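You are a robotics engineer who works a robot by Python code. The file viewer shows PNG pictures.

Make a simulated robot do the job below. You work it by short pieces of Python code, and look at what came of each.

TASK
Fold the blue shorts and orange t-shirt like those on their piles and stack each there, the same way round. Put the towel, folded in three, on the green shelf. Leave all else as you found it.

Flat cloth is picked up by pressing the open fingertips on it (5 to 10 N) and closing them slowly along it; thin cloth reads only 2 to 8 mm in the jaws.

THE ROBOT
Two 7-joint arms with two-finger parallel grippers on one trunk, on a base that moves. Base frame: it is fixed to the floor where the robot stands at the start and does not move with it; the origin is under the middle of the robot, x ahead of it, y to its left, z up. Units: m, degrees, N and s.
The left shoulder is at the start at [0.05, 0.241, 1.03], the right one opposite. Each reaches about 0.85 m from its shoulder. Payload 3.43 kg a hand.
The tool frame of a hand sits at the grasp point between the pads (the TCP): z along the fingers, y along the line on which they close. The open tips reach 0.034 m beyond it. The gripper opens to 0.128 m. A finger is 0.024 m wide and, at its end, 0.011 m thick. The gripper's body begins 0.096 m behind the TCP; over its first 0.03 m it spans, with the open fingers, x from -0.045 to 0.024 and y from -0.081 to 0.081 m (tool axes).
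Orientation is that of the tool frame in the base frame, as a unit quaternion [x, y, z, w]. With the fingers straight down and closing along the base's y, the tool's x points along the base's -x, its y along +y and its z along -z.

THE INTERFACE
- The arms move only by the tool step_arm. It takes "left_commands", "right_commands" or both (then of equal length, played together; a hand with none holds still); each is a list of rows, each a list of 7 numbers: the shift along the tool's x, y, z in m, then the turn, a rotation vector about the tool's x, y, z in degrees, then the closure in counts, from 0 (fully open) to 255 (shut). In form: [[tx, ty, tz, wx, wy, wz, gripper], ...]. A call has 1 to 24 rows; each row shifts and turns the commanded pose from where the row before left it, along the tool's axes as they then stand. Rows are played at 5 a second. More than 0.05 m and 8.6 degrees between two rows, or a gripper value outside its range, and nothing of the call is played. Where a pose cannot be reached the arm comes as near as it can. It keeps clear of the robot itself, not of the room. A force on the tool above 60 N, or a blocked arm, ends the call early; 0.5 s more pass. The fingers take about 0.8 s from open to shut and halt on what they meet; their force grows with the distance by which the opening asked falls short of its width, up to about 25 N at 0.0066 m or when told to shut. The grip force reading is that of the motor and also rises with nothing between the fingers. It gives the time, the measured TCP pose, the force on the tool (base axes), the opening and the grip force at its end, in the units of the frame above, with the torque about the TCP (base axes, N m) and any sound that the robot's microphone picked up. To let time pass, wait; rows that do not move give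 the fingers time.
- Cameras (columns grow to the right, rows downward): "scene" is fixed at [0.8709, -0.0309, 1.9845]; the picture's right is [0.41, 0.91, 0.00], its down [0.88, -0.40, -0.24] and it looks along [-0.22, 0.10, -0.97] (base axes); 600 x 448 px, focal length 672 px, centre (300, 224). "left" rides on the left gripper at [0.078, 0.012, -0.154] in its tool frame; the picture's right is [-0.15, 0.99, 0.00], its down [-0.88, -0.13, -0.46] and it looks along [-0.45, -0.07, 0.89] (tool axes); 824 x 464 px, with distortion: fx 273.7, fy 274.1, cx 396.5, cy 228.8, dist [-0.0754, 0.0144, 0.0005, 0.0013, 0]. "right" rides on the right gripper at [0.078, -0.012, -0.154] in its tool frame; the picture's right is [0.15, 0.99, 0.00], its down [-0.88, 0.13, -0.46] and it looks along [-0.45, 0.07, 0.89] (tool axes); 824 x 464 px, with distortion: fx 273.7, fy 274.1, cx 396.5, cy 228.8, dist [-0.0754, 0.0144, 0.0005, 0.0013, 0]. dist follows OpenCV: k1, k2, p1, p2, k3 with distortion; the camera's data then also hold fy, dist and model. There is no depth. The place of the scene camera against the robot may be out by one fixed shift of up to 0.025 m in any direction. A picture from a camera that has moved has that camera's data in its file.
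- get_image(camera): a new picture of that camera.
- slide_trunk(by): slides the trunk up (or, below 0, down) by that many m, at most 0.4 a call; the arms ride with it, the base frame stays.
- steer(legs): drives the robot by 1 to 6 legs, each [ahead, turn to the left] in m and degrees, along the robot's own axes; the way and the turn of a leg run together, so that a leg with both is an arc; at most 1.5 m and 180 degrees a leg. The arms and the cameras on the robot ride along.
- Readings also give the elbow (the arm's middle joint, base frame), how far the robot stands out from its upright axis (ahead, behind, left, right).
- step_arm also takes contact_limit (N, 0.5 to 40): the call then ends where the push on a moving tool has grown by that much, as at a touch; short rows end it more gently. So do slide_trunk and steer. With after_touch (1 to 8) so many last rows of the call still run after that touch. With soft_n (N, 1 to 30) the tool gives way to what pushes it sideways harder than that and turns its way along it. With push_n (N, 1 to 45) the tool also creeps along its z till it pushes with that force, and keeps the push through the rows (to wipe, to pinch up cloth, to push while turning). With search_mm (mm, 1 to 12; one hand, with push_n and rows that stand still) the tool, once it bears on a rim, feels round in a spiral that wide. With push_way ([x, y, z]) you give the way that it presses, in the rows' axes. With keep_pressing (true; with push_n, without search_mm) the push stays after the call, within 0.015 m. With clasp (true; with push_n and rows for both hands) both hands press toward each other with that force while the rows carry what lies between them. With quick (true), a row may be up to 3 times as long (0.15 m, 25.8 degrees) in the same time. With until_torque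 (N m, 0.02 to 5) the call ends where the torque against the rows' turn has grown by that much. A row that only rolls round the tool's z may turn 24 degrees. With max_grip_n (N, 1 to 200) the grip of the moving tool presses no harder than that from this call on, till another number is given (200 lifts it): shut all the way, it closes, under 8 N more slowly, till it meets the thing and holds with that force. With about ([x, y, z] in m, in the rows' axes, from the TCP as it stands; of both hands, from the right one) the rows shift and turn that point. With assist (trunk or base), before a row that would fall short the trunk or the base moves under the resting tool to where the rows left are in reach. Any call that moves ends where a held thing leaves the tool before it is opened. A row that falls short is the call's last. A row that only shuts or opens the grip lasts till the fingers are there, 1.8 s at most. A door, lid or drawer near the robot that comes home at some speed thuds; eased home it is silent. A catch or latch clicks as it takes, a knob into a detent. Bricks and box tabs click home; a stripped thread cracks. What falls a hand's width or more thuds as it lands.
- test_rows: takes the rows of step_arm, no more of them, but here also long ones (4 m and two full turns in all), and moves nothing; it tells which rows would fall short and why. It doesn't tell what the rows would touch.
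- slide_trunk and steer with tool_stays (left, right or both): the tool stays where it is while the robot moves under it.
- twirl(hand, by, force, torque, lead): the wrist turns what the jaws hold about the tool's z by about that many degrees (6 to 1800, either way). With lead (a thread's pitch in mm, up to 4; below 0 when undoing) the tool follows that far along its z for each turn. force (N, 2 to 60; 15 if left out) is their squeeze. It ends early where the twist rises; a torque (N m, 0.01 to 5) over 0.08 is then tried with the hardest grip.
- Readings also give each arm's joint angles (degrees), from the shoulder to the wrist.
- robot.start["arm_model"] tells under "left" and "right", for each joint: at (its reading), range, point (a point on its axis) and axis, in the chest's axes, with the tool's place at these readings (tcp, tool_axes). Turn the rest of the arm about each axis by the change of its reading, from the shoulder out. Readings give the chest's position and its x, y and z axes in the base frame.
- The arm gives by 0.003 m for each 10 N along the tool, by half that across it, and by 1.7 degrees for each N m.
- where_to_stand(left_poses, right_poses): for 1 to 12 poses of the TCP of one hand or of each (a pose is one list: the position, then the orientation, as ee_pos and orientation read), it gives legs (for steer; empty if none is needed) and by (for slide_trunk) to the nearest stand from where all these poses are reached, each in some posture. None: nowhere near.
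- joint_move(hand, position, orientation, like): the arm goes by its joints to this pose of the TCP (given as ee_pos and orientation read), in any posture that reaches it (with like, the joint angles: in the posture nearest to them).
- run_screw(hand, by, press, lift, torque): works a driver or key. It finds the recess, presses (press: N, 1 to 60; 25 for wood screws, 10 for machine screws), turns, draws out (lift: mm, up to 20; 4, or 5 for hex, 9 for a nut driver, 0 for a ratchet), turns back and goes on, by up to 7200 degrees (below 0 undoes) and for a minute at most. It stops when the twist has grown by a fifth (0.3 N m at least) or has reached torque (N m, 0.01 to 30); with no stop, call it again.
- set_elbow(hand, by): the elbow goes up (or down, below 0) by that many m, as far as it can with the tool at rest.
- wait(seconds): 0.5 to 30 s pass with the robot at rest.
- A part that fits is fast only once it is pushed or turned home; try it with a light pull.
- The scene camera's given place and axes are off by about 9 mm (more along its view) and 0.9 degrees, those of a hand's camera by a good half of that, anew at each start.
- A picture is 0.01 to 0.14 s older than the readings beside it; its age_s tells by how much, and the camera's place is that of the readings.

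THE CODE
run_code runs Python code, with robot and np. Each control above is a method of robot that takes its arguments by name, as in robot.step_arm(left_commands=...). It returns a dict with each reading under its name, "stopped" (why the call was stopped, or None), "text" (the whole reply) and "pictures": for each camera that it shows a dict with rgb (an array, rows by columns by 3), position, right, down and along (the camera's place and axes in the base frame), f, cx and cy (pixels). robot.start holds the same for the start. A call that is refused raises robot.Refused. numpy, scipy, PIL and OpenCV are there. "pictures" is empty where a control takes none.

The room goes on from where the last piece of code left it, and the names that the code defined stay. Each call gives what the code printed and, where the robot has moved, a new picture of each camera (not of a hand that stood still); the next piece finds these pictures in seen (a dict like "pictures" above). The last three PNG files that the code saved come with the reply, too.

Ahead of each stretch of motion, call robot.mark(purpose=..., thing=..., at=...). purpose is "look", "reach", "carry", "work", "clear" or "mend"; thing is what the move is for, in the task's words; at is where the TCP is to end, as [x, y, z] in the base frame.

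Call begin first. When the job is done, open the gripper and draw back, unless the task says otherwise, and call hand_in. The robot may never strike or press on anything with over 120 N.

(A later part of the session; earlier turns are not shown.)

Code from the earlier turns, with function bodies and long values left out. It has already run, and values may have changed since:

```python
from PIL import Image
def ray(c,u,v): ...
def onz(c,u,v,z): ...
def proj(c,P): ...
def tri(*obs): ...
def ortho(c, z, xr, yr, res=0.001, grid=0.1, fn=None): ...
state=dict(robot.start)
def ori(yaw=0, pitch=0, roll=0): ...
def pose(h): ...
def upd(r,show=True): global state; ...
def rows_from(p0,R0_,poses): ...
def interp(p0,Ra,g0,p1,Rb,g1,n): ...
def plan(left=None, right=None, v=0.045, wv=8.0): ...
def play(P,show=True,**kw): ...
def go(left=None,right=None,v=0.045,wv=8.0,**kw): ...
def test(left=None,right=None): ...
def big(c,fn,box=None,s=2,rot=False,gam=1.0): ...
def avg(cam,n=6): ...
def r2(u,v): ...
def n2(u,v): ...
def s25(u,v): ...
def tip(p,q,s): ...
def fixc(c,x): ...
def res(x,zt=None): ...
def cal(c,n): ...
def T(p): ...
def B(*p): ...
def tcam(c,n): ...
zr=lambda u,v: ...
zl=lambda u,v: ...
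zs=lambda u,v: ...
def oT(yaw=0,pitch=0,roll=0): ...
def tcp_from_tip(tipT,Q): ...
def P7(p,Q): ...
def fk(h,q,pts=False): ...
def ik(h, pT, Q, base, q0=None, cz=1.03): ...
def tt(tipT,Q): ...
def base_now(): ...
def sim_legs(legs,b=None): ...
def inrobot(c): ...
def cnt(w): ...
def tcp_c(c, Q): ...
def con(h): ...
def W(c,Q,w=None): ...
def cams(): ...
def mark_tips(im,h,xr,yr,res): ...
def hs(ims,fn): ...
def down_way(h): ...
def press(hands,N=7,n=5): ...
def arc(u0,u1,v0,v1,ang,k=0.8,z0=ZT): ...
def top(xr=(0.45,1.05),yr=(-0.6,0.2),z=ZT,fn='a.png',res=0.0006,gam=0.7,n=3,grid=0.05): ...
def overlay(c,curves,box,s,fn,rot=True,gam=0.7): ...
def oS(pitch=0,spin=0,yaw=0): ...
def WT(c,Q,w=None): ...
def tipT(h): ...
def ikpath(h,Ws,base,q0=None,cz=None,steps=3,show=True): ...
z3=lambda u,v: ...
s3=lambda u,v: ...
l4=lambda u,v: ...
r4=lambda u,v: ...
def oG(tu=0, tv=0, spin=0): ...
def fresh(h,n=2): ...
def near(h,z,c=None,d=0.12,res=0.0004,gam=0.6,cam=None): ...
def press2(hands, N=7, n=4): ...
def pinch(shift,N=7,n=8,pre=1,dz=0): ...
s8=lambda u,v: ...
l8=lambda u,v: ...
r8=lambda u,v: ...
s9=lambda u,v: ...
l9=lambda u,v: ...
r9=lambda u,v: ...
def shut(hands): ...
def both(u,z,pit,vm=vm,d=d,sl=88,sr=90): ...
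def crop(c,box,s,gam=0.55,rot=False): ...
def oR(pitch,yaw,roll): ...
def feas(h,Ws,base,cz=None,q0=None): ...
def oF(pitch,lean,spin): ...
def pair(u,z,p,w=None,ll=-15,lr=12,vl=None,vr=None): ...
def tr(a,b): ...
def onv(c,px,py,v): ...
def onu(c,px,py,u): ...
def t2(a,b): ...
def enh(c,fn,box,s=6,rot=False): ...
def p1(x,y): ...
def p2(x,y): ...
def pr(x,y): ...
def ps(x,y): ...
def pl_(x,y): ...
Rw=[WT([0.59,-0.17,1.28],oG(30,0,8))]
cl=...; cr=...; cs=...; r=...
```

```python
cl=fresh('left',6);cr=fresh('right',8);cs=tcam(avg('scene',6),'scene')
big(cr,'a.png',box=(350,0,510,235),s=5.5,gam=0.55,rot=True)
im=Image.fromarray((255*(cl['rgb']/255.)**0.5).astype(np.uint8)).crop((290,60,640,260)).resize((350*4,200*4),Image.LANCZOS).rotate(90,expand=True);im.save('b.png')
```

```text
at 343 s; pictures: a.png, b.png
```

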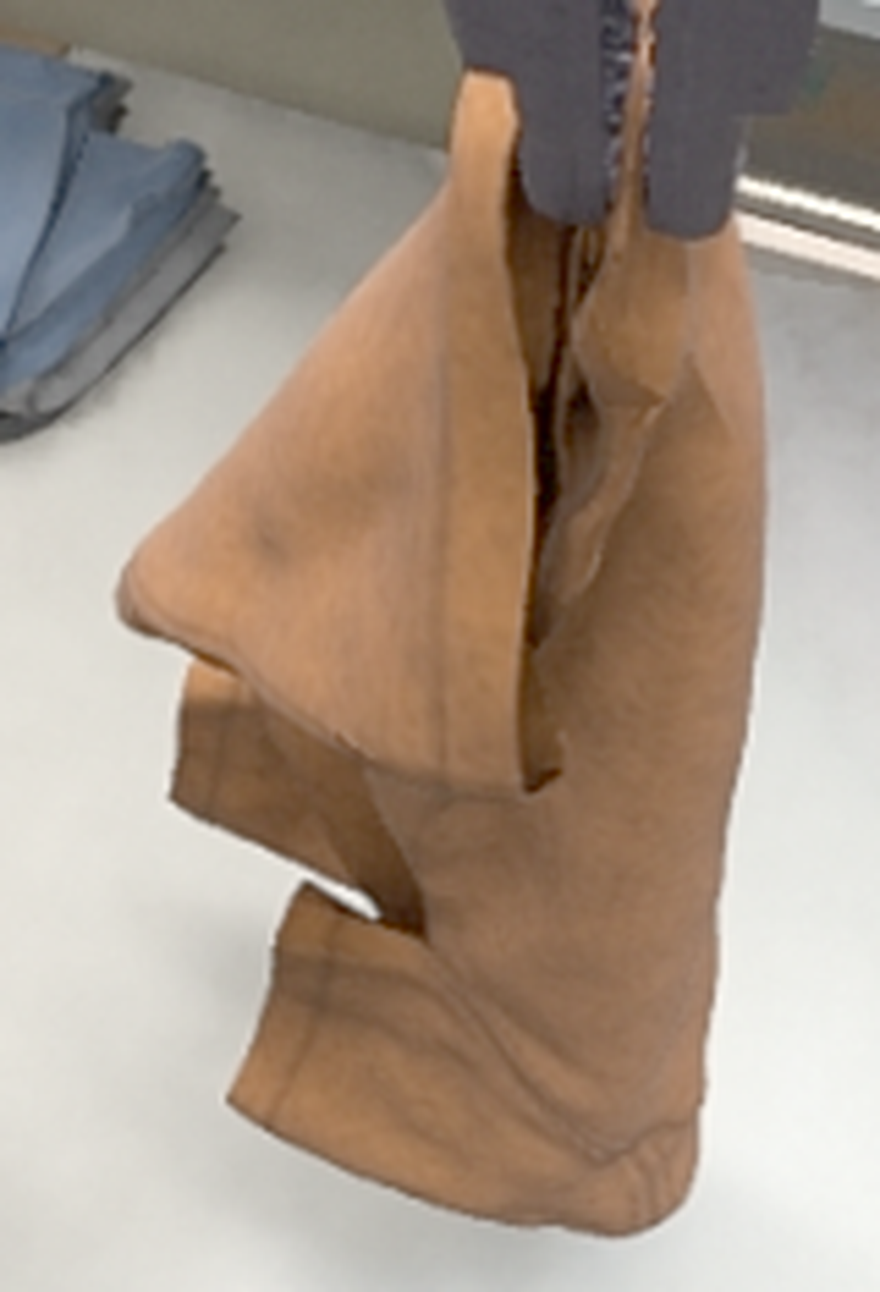

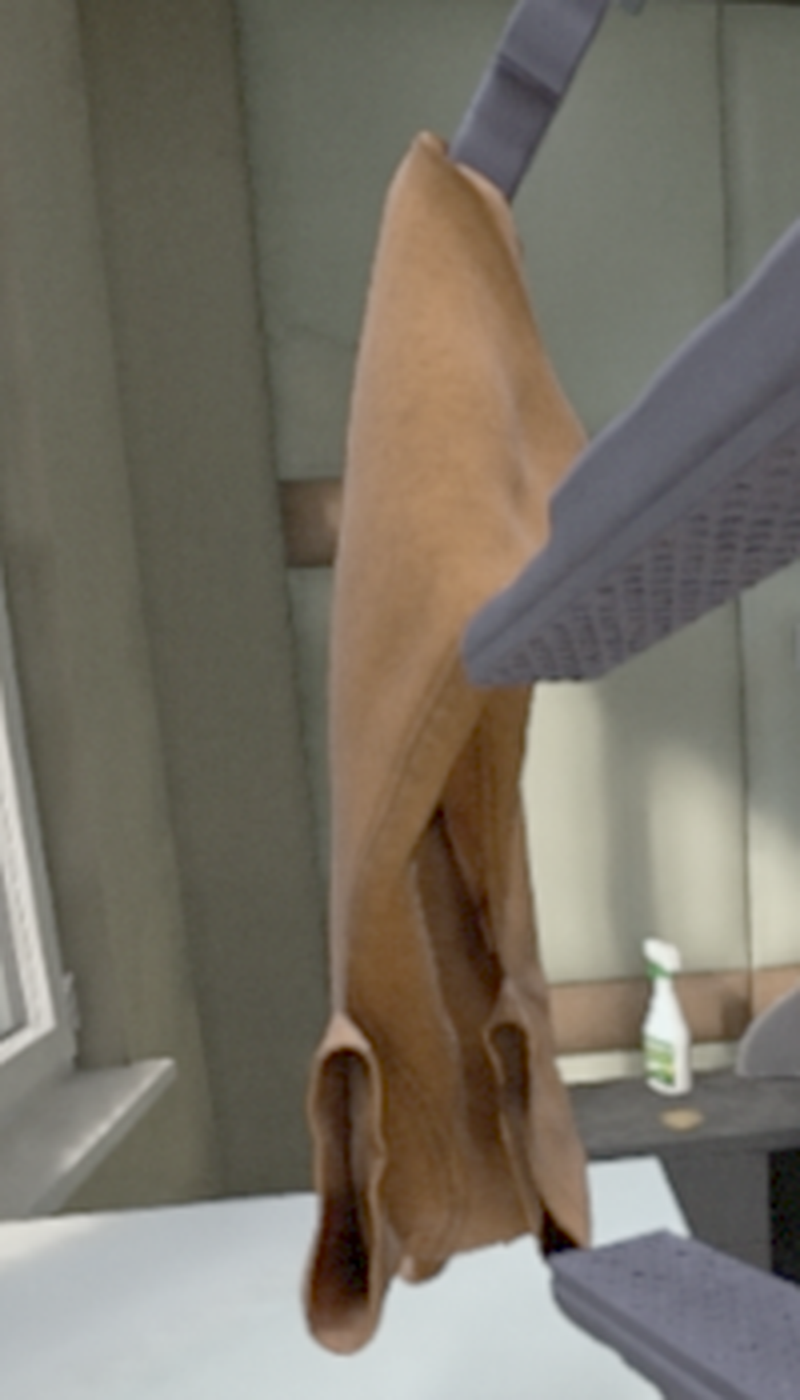

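```python
print(state["right joints allow a turn about the tool's z of"],state['right_joint angles'])
Lw=[WT([0.57,0.27,1.03],oS(55,-90,-65),0.08)]
Rw=[WT([0.585,0.0,1.24],oG(22,14,-70))]
r=test(Lw,Rw)
if 'every row is in reach' in r['text']:
    robot.mark(purpose='work',thing='orange t-shirt: lay out to reach the hem corners',at=list(map(float,B(0.62,-0.33,0.82))))
    r=go(Lw,Rw,wv=6,v=0.03)
    cl=fresh('left',3);cr=fresh('right',3)
    big(cl,'a.png',s=1.3,gam=0.6);big(cr,'b.png',s=1.3,gam=0.6)
```

```text
[140.0, -200.0] [138.1, 13.7, -95.9, 55.5, 107.1, -97.9, 31.7]
every row is in reach
t 346.1 stopped None
  left [0.5184, 0.3617, 1.0502] [0.853, 0.243, 0.125, 0.444] F [-0.4, -0.1, -0.7] w 0.0809 gf 0.2
  right [0.5689, 0.0622, 1.2705] [0.508, 0.832, 0.212, 0.075] F [-0.3, -0.5, -0.2] w 0.0037 gf 25.2
at 347 s; pictures: scene, right, left, a.png, b.png
```

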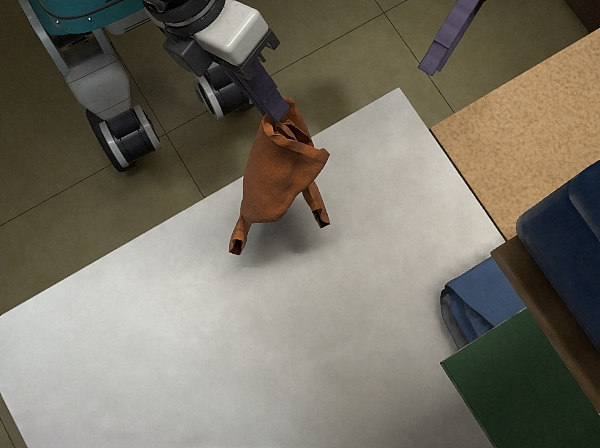

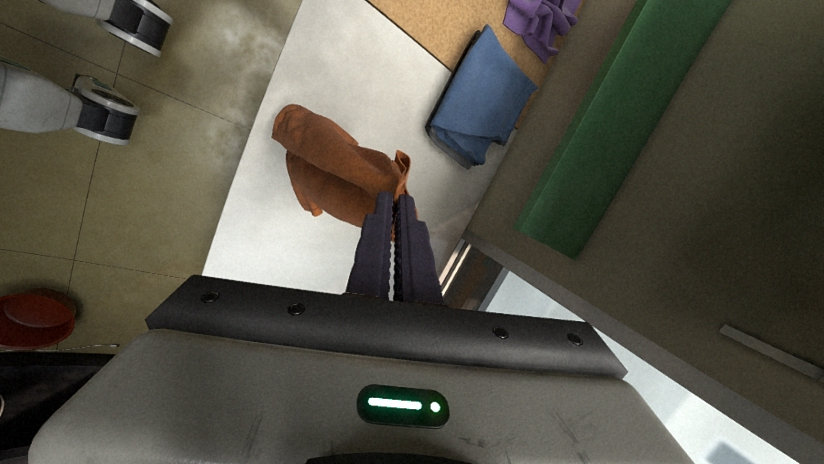

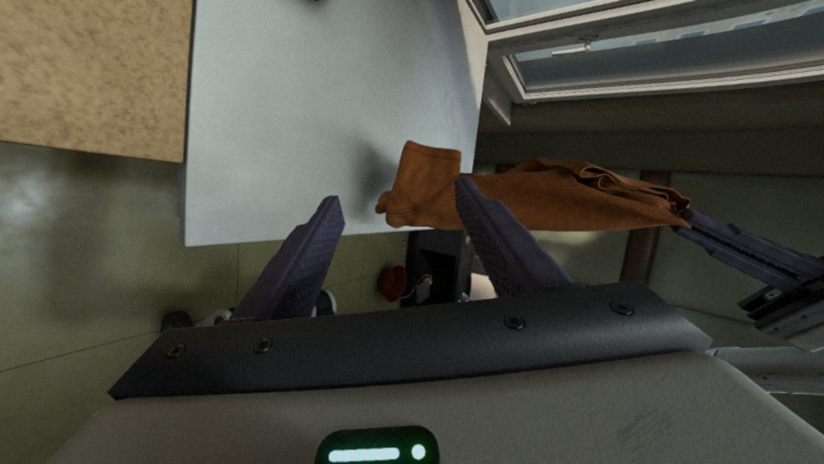

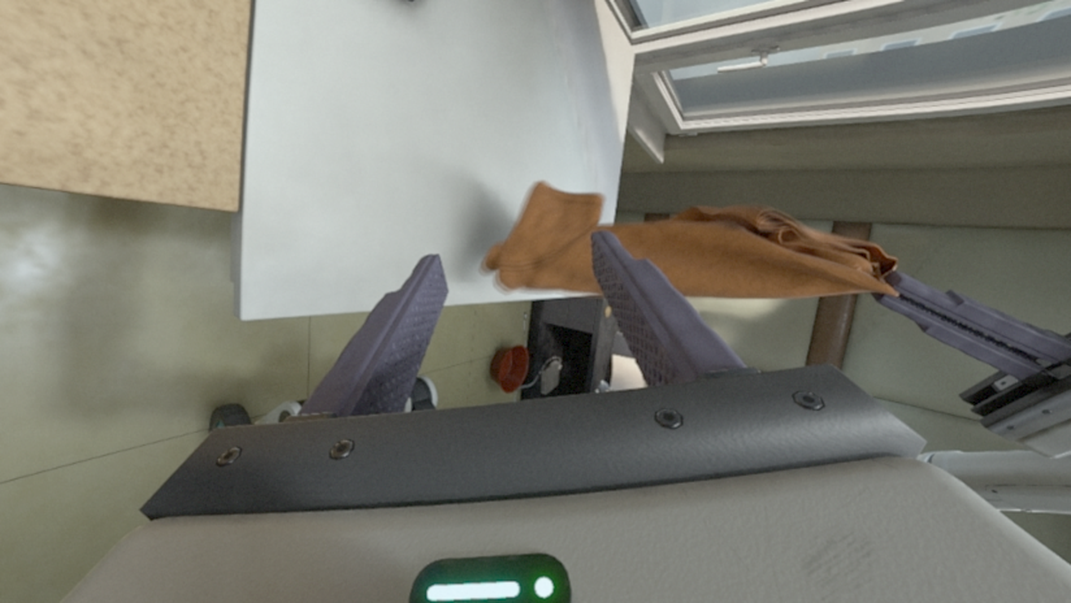

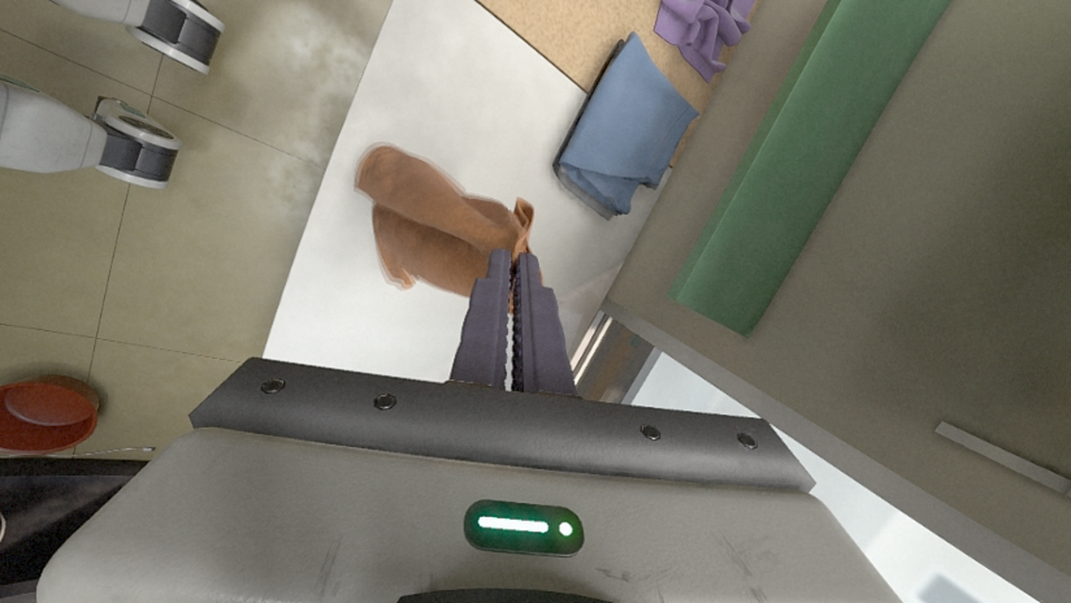

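```python
cl=fresh('left',8);cr=fresh('right',4);cs=tcam(avg('scene',8),'scene')
im=Image.fromarray((255*(cl['rgb']/255.)**0.5).astype(np.uint8)).crop((490,130,720,250)).resize((230*6,120*6),Image.LANCZOS).rotate(90,expand=True);im.save('a.png')
big(cs,'b.png',box=(215,80,345,270),s=6.5,gam=0.55)
```

```text
at 351 s; pictures: a.png, b.png
```

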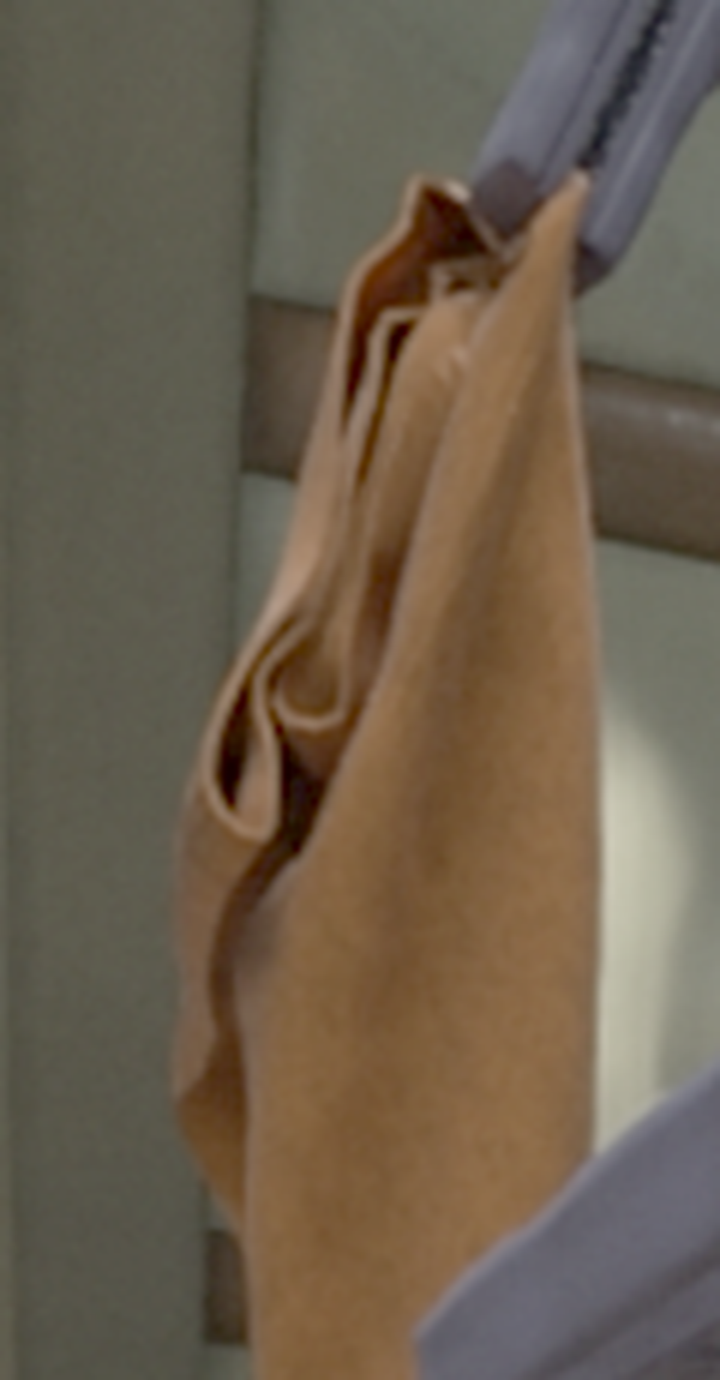

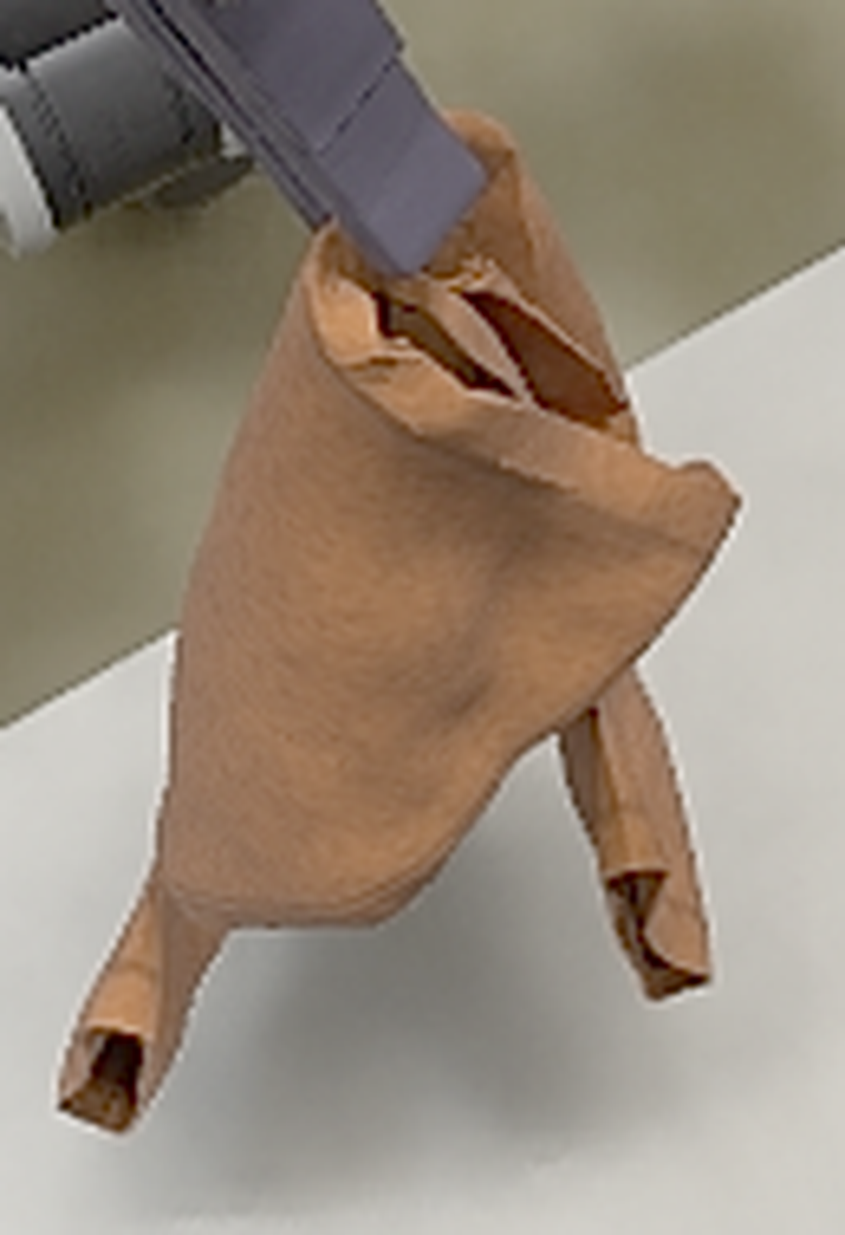

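```python
def ps(x,y): return (cs,215+x/6.5,80+y/6.5)
def pl_(x,y): return (cl,490+(1380-y)/6,130+x/6)
print('C1 a',tri(ps(740,498),pl_(235,828)),'b',tri(ps(705,462),pl_(275,820)))
print('hem mid',tri(ps(520,400),pl_(310,530)))
print('loop2',tri(ps(628,408),pl_(345,700)))
print('top',tri(ps(385,340),pl_(350,290)),tri(ps(320,235),pl_(420,180)))
print('bulge',tri(ps(380,920),pl_(178,1100)))
print('seam',tri(ps(640,660),pl_(195,920)))
print(cl['position'],tipT('left'),tipT('right'))
```

```text
C1 a (array([0.6325, 0.0467, 1.1324]), [0.0017, 0.0017]) b (array([0.6242, 0.0442, 1.1351]), [0.0025, 0.0025])
hem mid (array([0.6186, 0.0092, 1.1888]), [0.0092, 0.0092])
loop2 (array([0.6135, 0.032 , 1.1578]), [0.0023, 0.0023])
top (array([ 0.6142, -0.0143,  1.2333]), [0.0117, 0.0117]) (array([ 0.6012, -0.0185,  1.2542]), [0.0131, 0.0131])
bulge (array([ 0.6558, -0.0502,  1.0647]), [0.0039, 0.0039])
seam (array([0.645 , 0.0161, 1.1125]), [0.0012, 0.0012])
[0.57909614 0.43514579 1.14287032] [0.5704 0.2701 1.0307] [ 5.8490e-01 -1.0000e-04  1.2399e+00]
at 351 s; pictures: none, as the robot has not moved
```

```python
Qg=oS(70,0,-78);ax=T(Qg.apply([0,0,1]));tg=np.array([0.637,0.019,1.121])
Lw=[WT(tg-0.06*ax,Qg,0.045)]
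r=test(Lw+[WT(tg,Qg)])
if 'every row is in reach' in r['text']:
    robot.mark(purpose='reach',thing='orange t-shirt: hem corner',at=list(map(float,WT(tg,Qg)[0])))
    r=go(Lw)
    cl=fresh('left',4);cs=tcam(avg('scene',4),'scene')
    big(cl,'a.png',box=(270,60,530,330),s=4,gam=0.5,rot=True)
    big(cs,'b.png',box=(240,60,400,270),s=5,gam=0.55)
```

```text
every row is in reach
t 353.8 stopped None
  left [0.6016, 0.1806, 1.1528] [0.473, 0.67, -0.331, 0.467] F [-0.2, 1.8, -0.4] w 0.0449 gf 0.1
  right [0.5689, 0.0626, 1.2703] [0.506, 0.833, 0.211, 0.076] F [-0.2, -0.5, -0.1] w 0.0037 gf 24.3
at 355 s; pictures: scene, left, a.png, b.png
```

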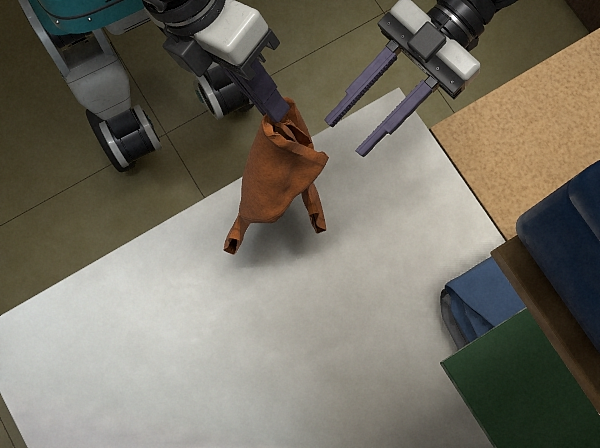

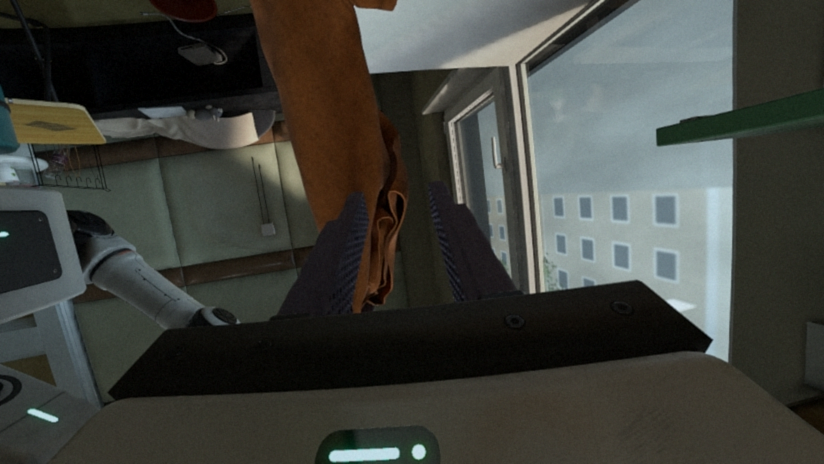

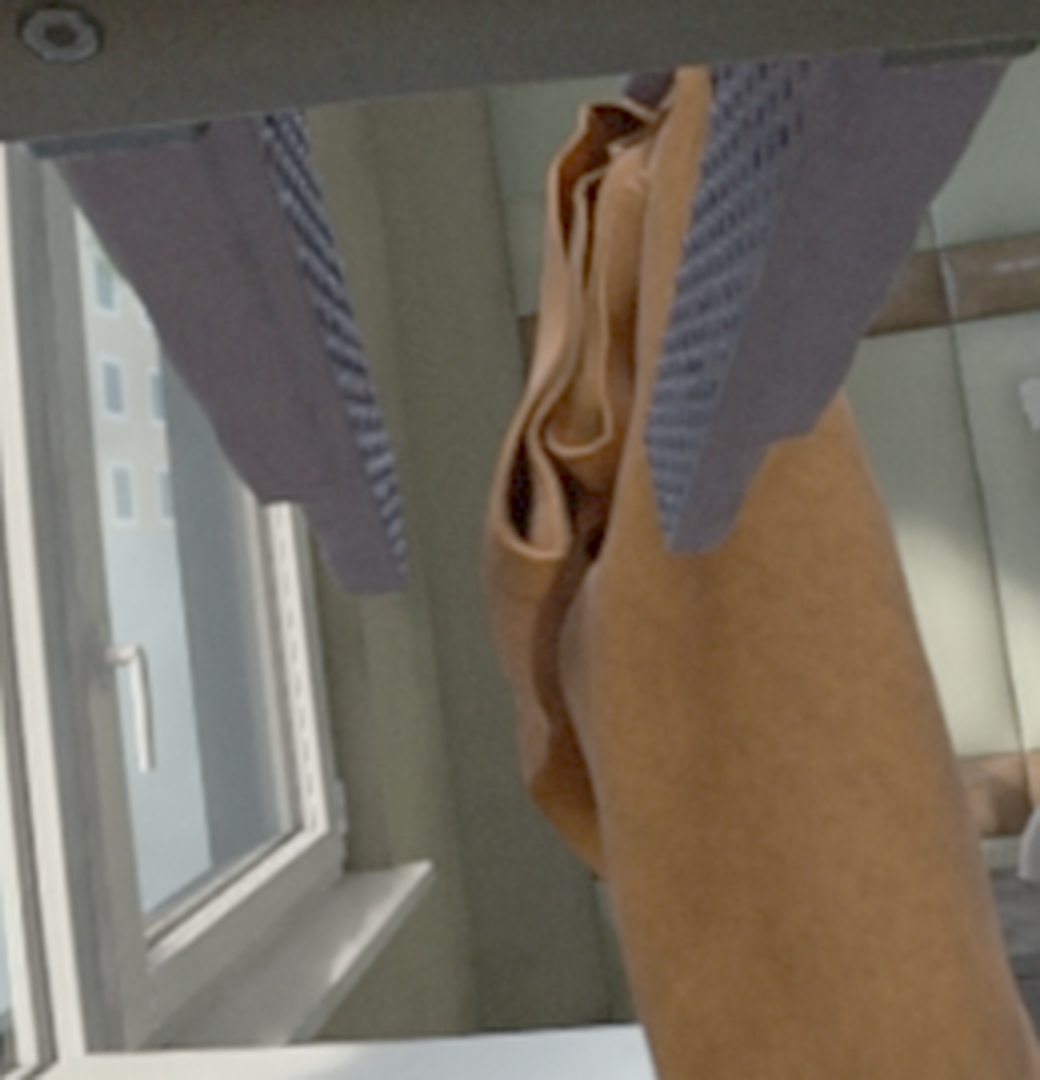

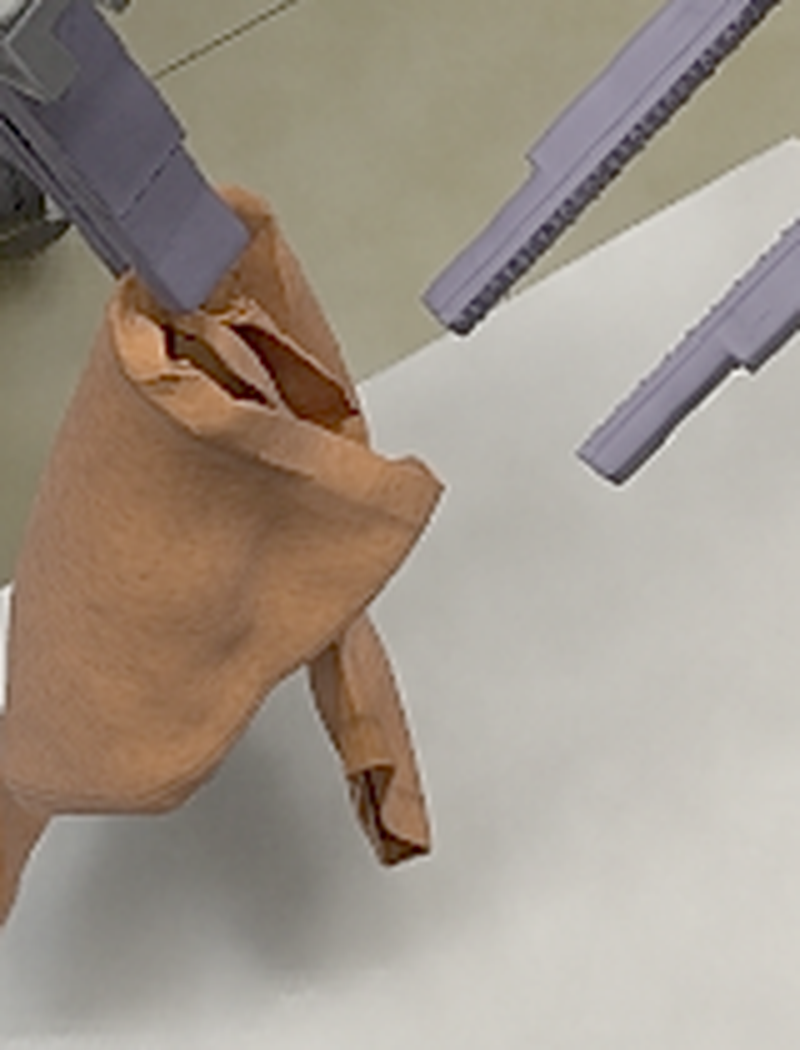

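```python
print(tri((cl,530-540/4,330-555/4),(cs,240+430/5,60+475/5)))
tg=np.array([0.641,0.021,1.122])
r=go([WT(tg-0.04*ax,Qg,0.038),WT(tg,Qg)],v=0.01)
cl=fresh('left',3);cs=tcam(avg('scene',3),'scene')
big(cl,'a.png',box=(290,100,510,320),s=4,gam=0.5,rot=True)
big(cs,'b.png',box=(255,80,375,240),s=5.5,gam=0.55)
hs([np.array(Image.open('a.png')),np.array(Image.open('b.png'))],'a.png')
```

```text
(array([0.6269, 0.0455, 1.1288]), [0.0008, 0.0008])
t 356.2 stopped None
  left [0.6231, 0.129, 1.1336] [0.477, 0.667, -0.332, 0.466] F [0.0, 1.8, -0.8] w 0.0377 gf 0.0
  right [0.5689, 0.0626, 1.2703] [0.506, 0.833, 0.211, 0.076] F [0.5, -0.8, -1.0] w 0.0037 gf 24.8
at 357 s; pictures: scene, left, b.png, a.png
```

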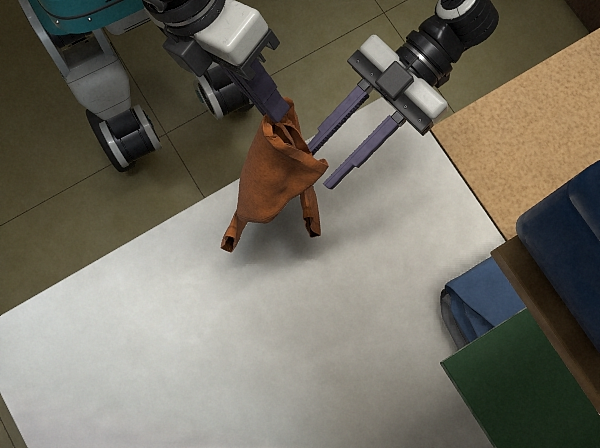

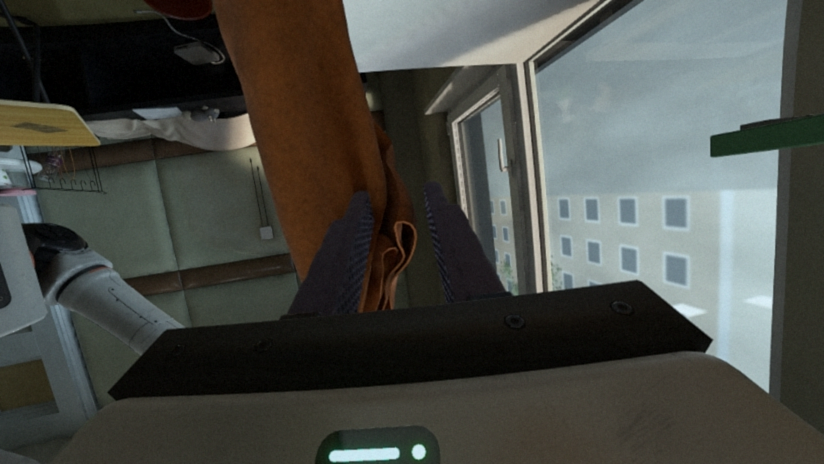

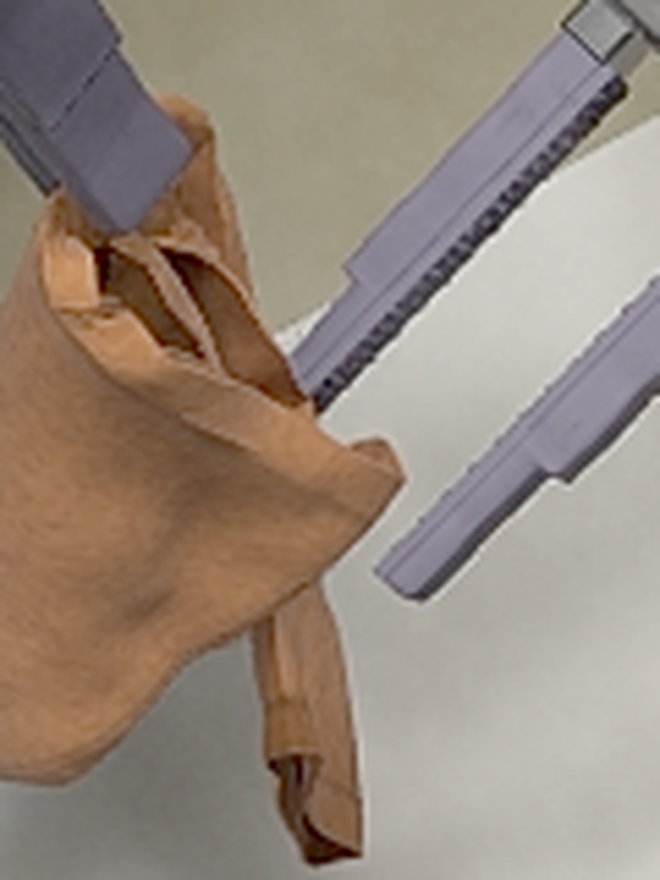

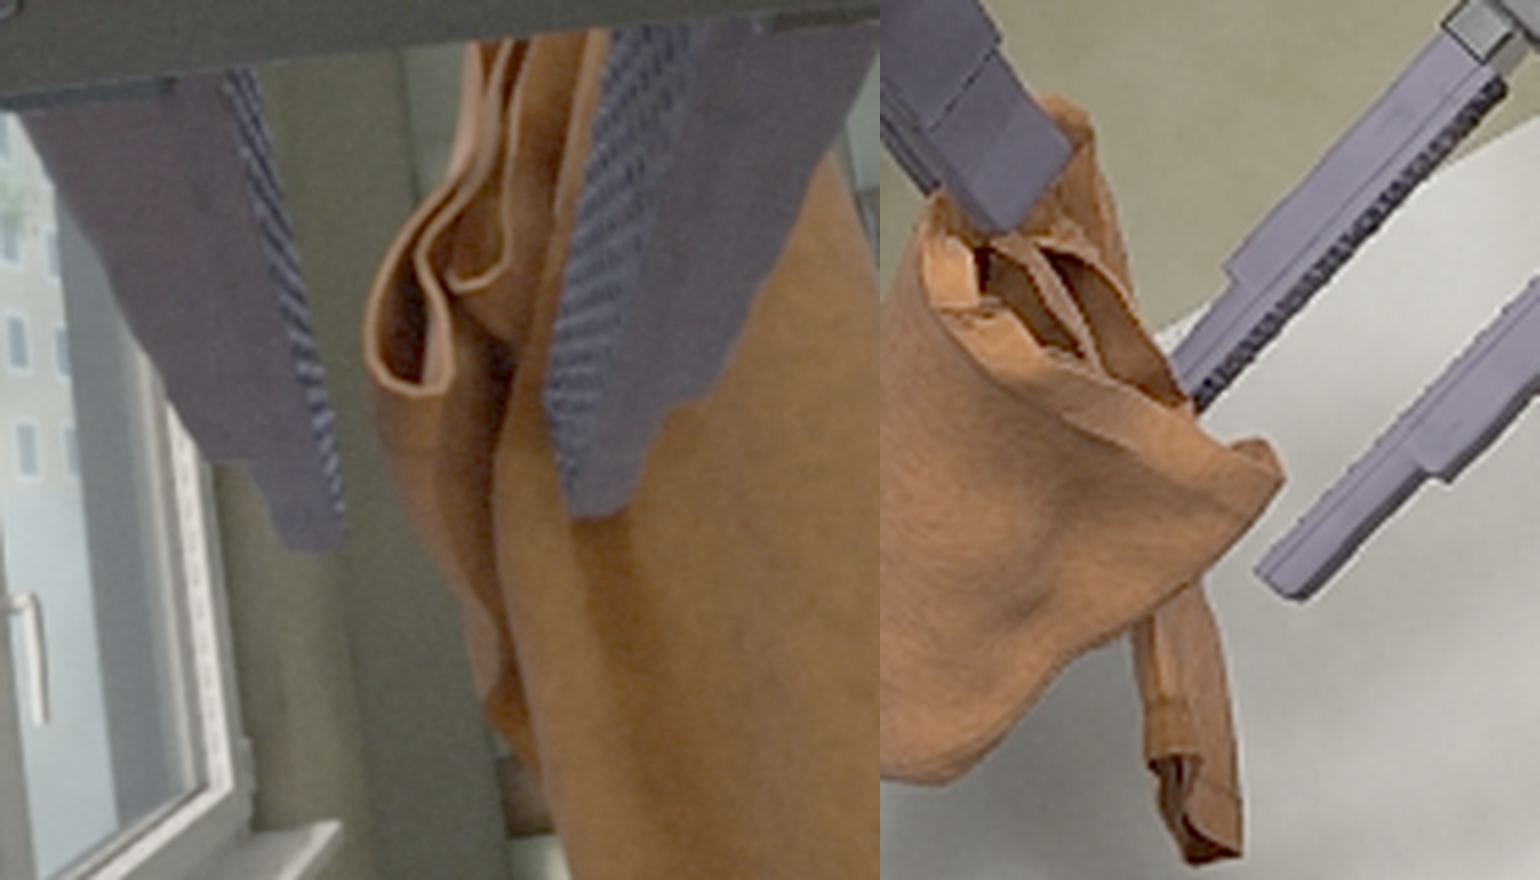

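```python
print(tri((cl,510-415/4,320-385/4),(cs,255+392/5.5,80+462/5.5)), tipT('left'))
tg2=np.array([0.644,0.024,1.128])
r=go([WT(tg2,Qg,0.022),WT(tg2+0.012*ax,Qg,0.020)],v=[0.002,0.005])
cl=fresh('left',3);cs=tcam(avg('scene',3),'scene')
big(cl,'a.png',box=(290,100,510,320),s=4,gam=0.5,rot=True)
big(cs,'b.png',box=(255,80,375,240),s=5.5,gam=0.55)
hs([np.array(Image.open('a.png')),np.array(Image.open('b.png'))],'b.png')
```

```text
(array([0.6389, 0.0385, 1.1327]), [0.0013, 0.0013]) [0.6408 0.0204 1.1219]
t 359.0 stopped None
  left [0.6295, 0.1225, 1.136] [0.477, 0.666, -0.332, 0.468] F [0.0, 1.8, -0.7] w 0.0218 gf 0.0
  right [0.569, 0.0624, 1.2703] [0.506, 0.833, 0.211, 0.076] F [0.5, -1.1, -1.4] w 0.0037 gf 25.3
at 360 s; pictures: scene, left, a.png, b.png
```

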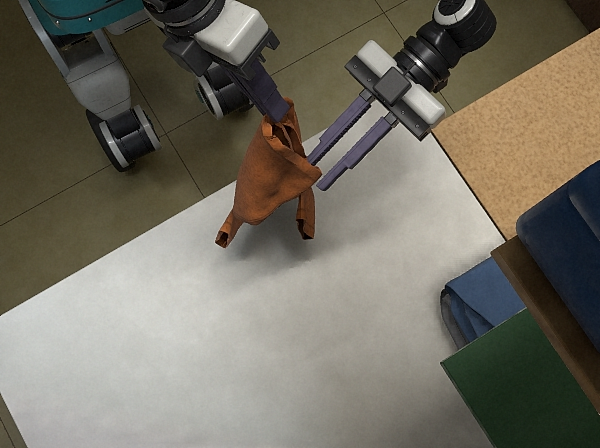

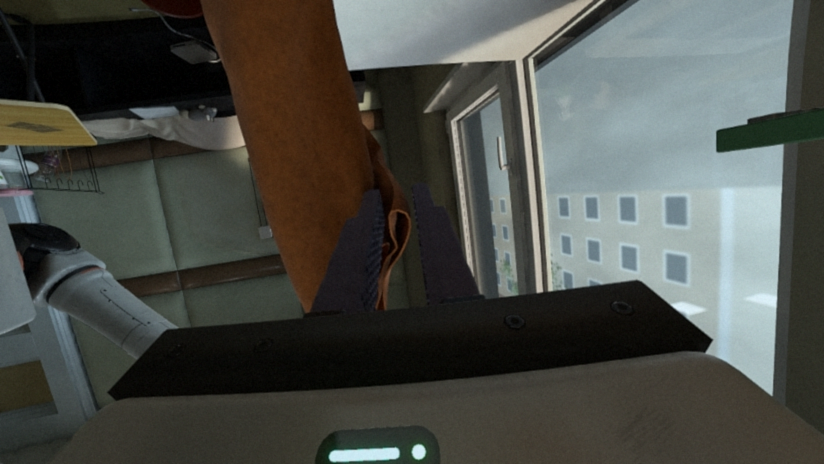

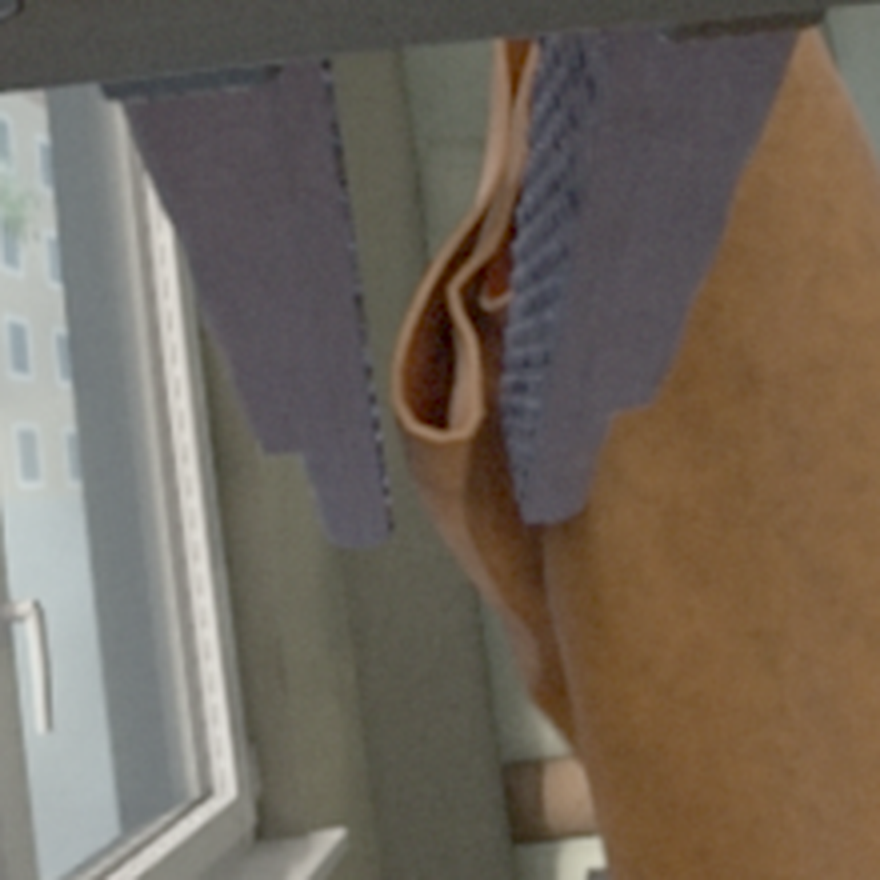

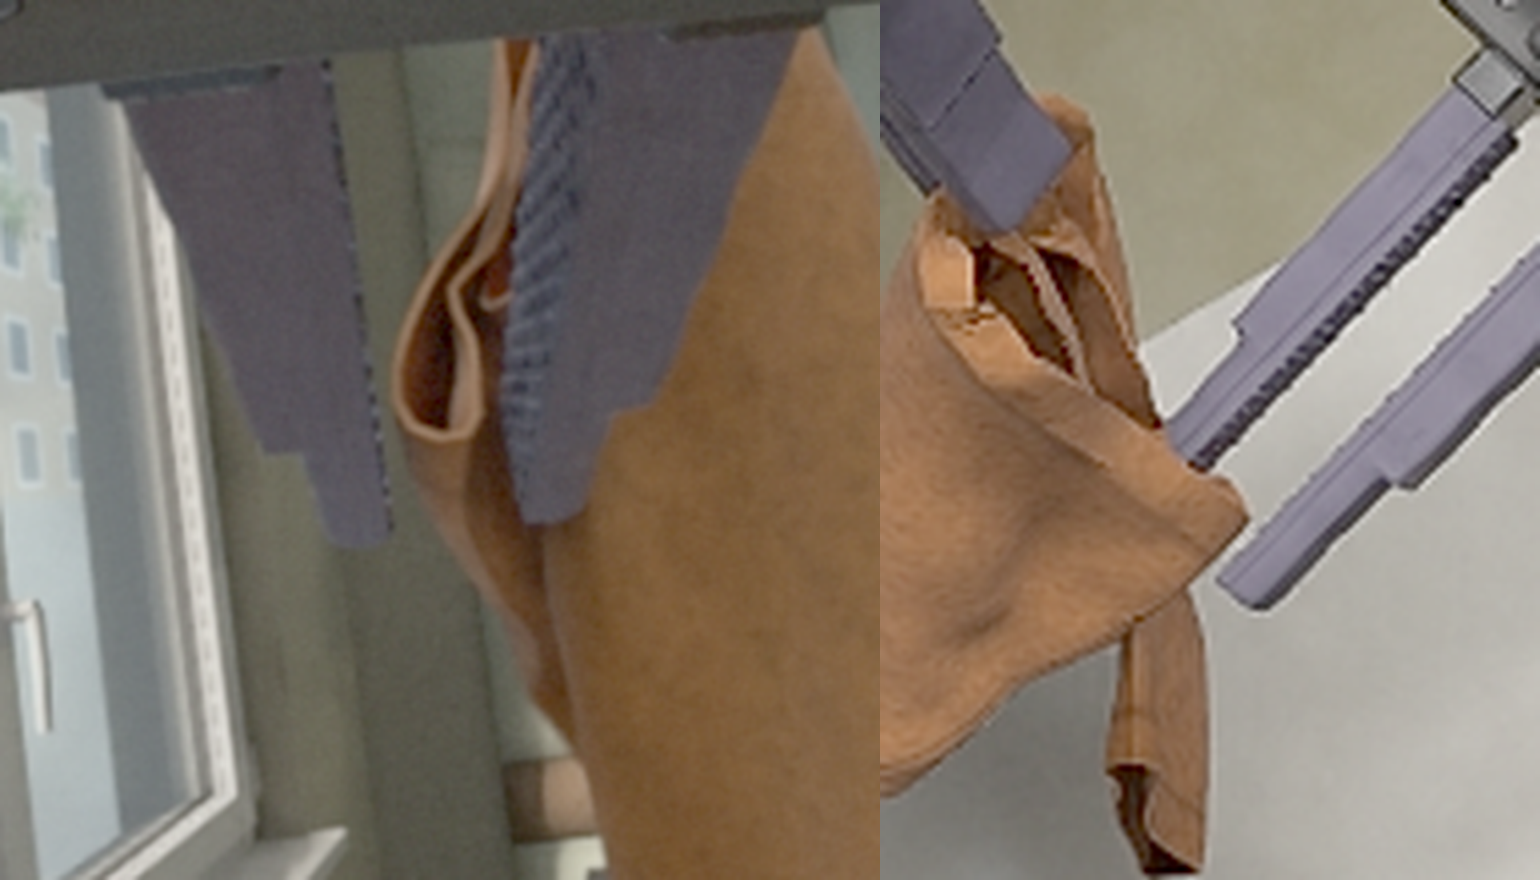

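```python
tg3=tg2+0.018*ax+np.array([0.003,0,0.001])
r=go([WT(tg3,Qg,0.0),WT(tg3+[0.002,0.001,0.001],Qg,0.0)],v=[0.002,0.001])
r=go([WT(tg3+[0.025,0.045,0.035],Qg,0.0)],v=0.012)
cl=fresh('left',3);cs=tcam(avg('scene',3),'scene')
big(cl,'a.png',box=(290,100,510,320),s=4,gam=0.5,rot=True)
big(cs,'b.png',box=(255,80,415,240),s=5.5,gam=0.55)
hs([np.array(Image.open('a.png')),np.array(Image.open('b.png'))],'b.png')
```

```text
t 361.3 stopped None
  left [0.6357, 0.1193, 1.1352] [0.475, 0.665, -0.336, 0.468] F [-1.3, 1.3, -1.0] w 0.0027 gf 25.1
  right [0.569, 0.0624, 1.2703] [0.506, 0.833, 0.211, 0.076] F [0.8, -0.8, -1.2] w 0.0037 gf 24.7
t 362.9 stopped None
  left [0.653, 0.1648, 1.1693] [0.475, 0.667, -0.33, 0.469] F [-1.3, 0.9, -1.4] w 0.0027 gf 24.5
  right [0.569, 0.0624, 1.2703] [0.506, 0.833, 0.211, 0.076] F [0.4, -0.6, -1.6] w 0.0037 gf 25.4
at 364 s; pictures: scene, left, a.png, b.png
```

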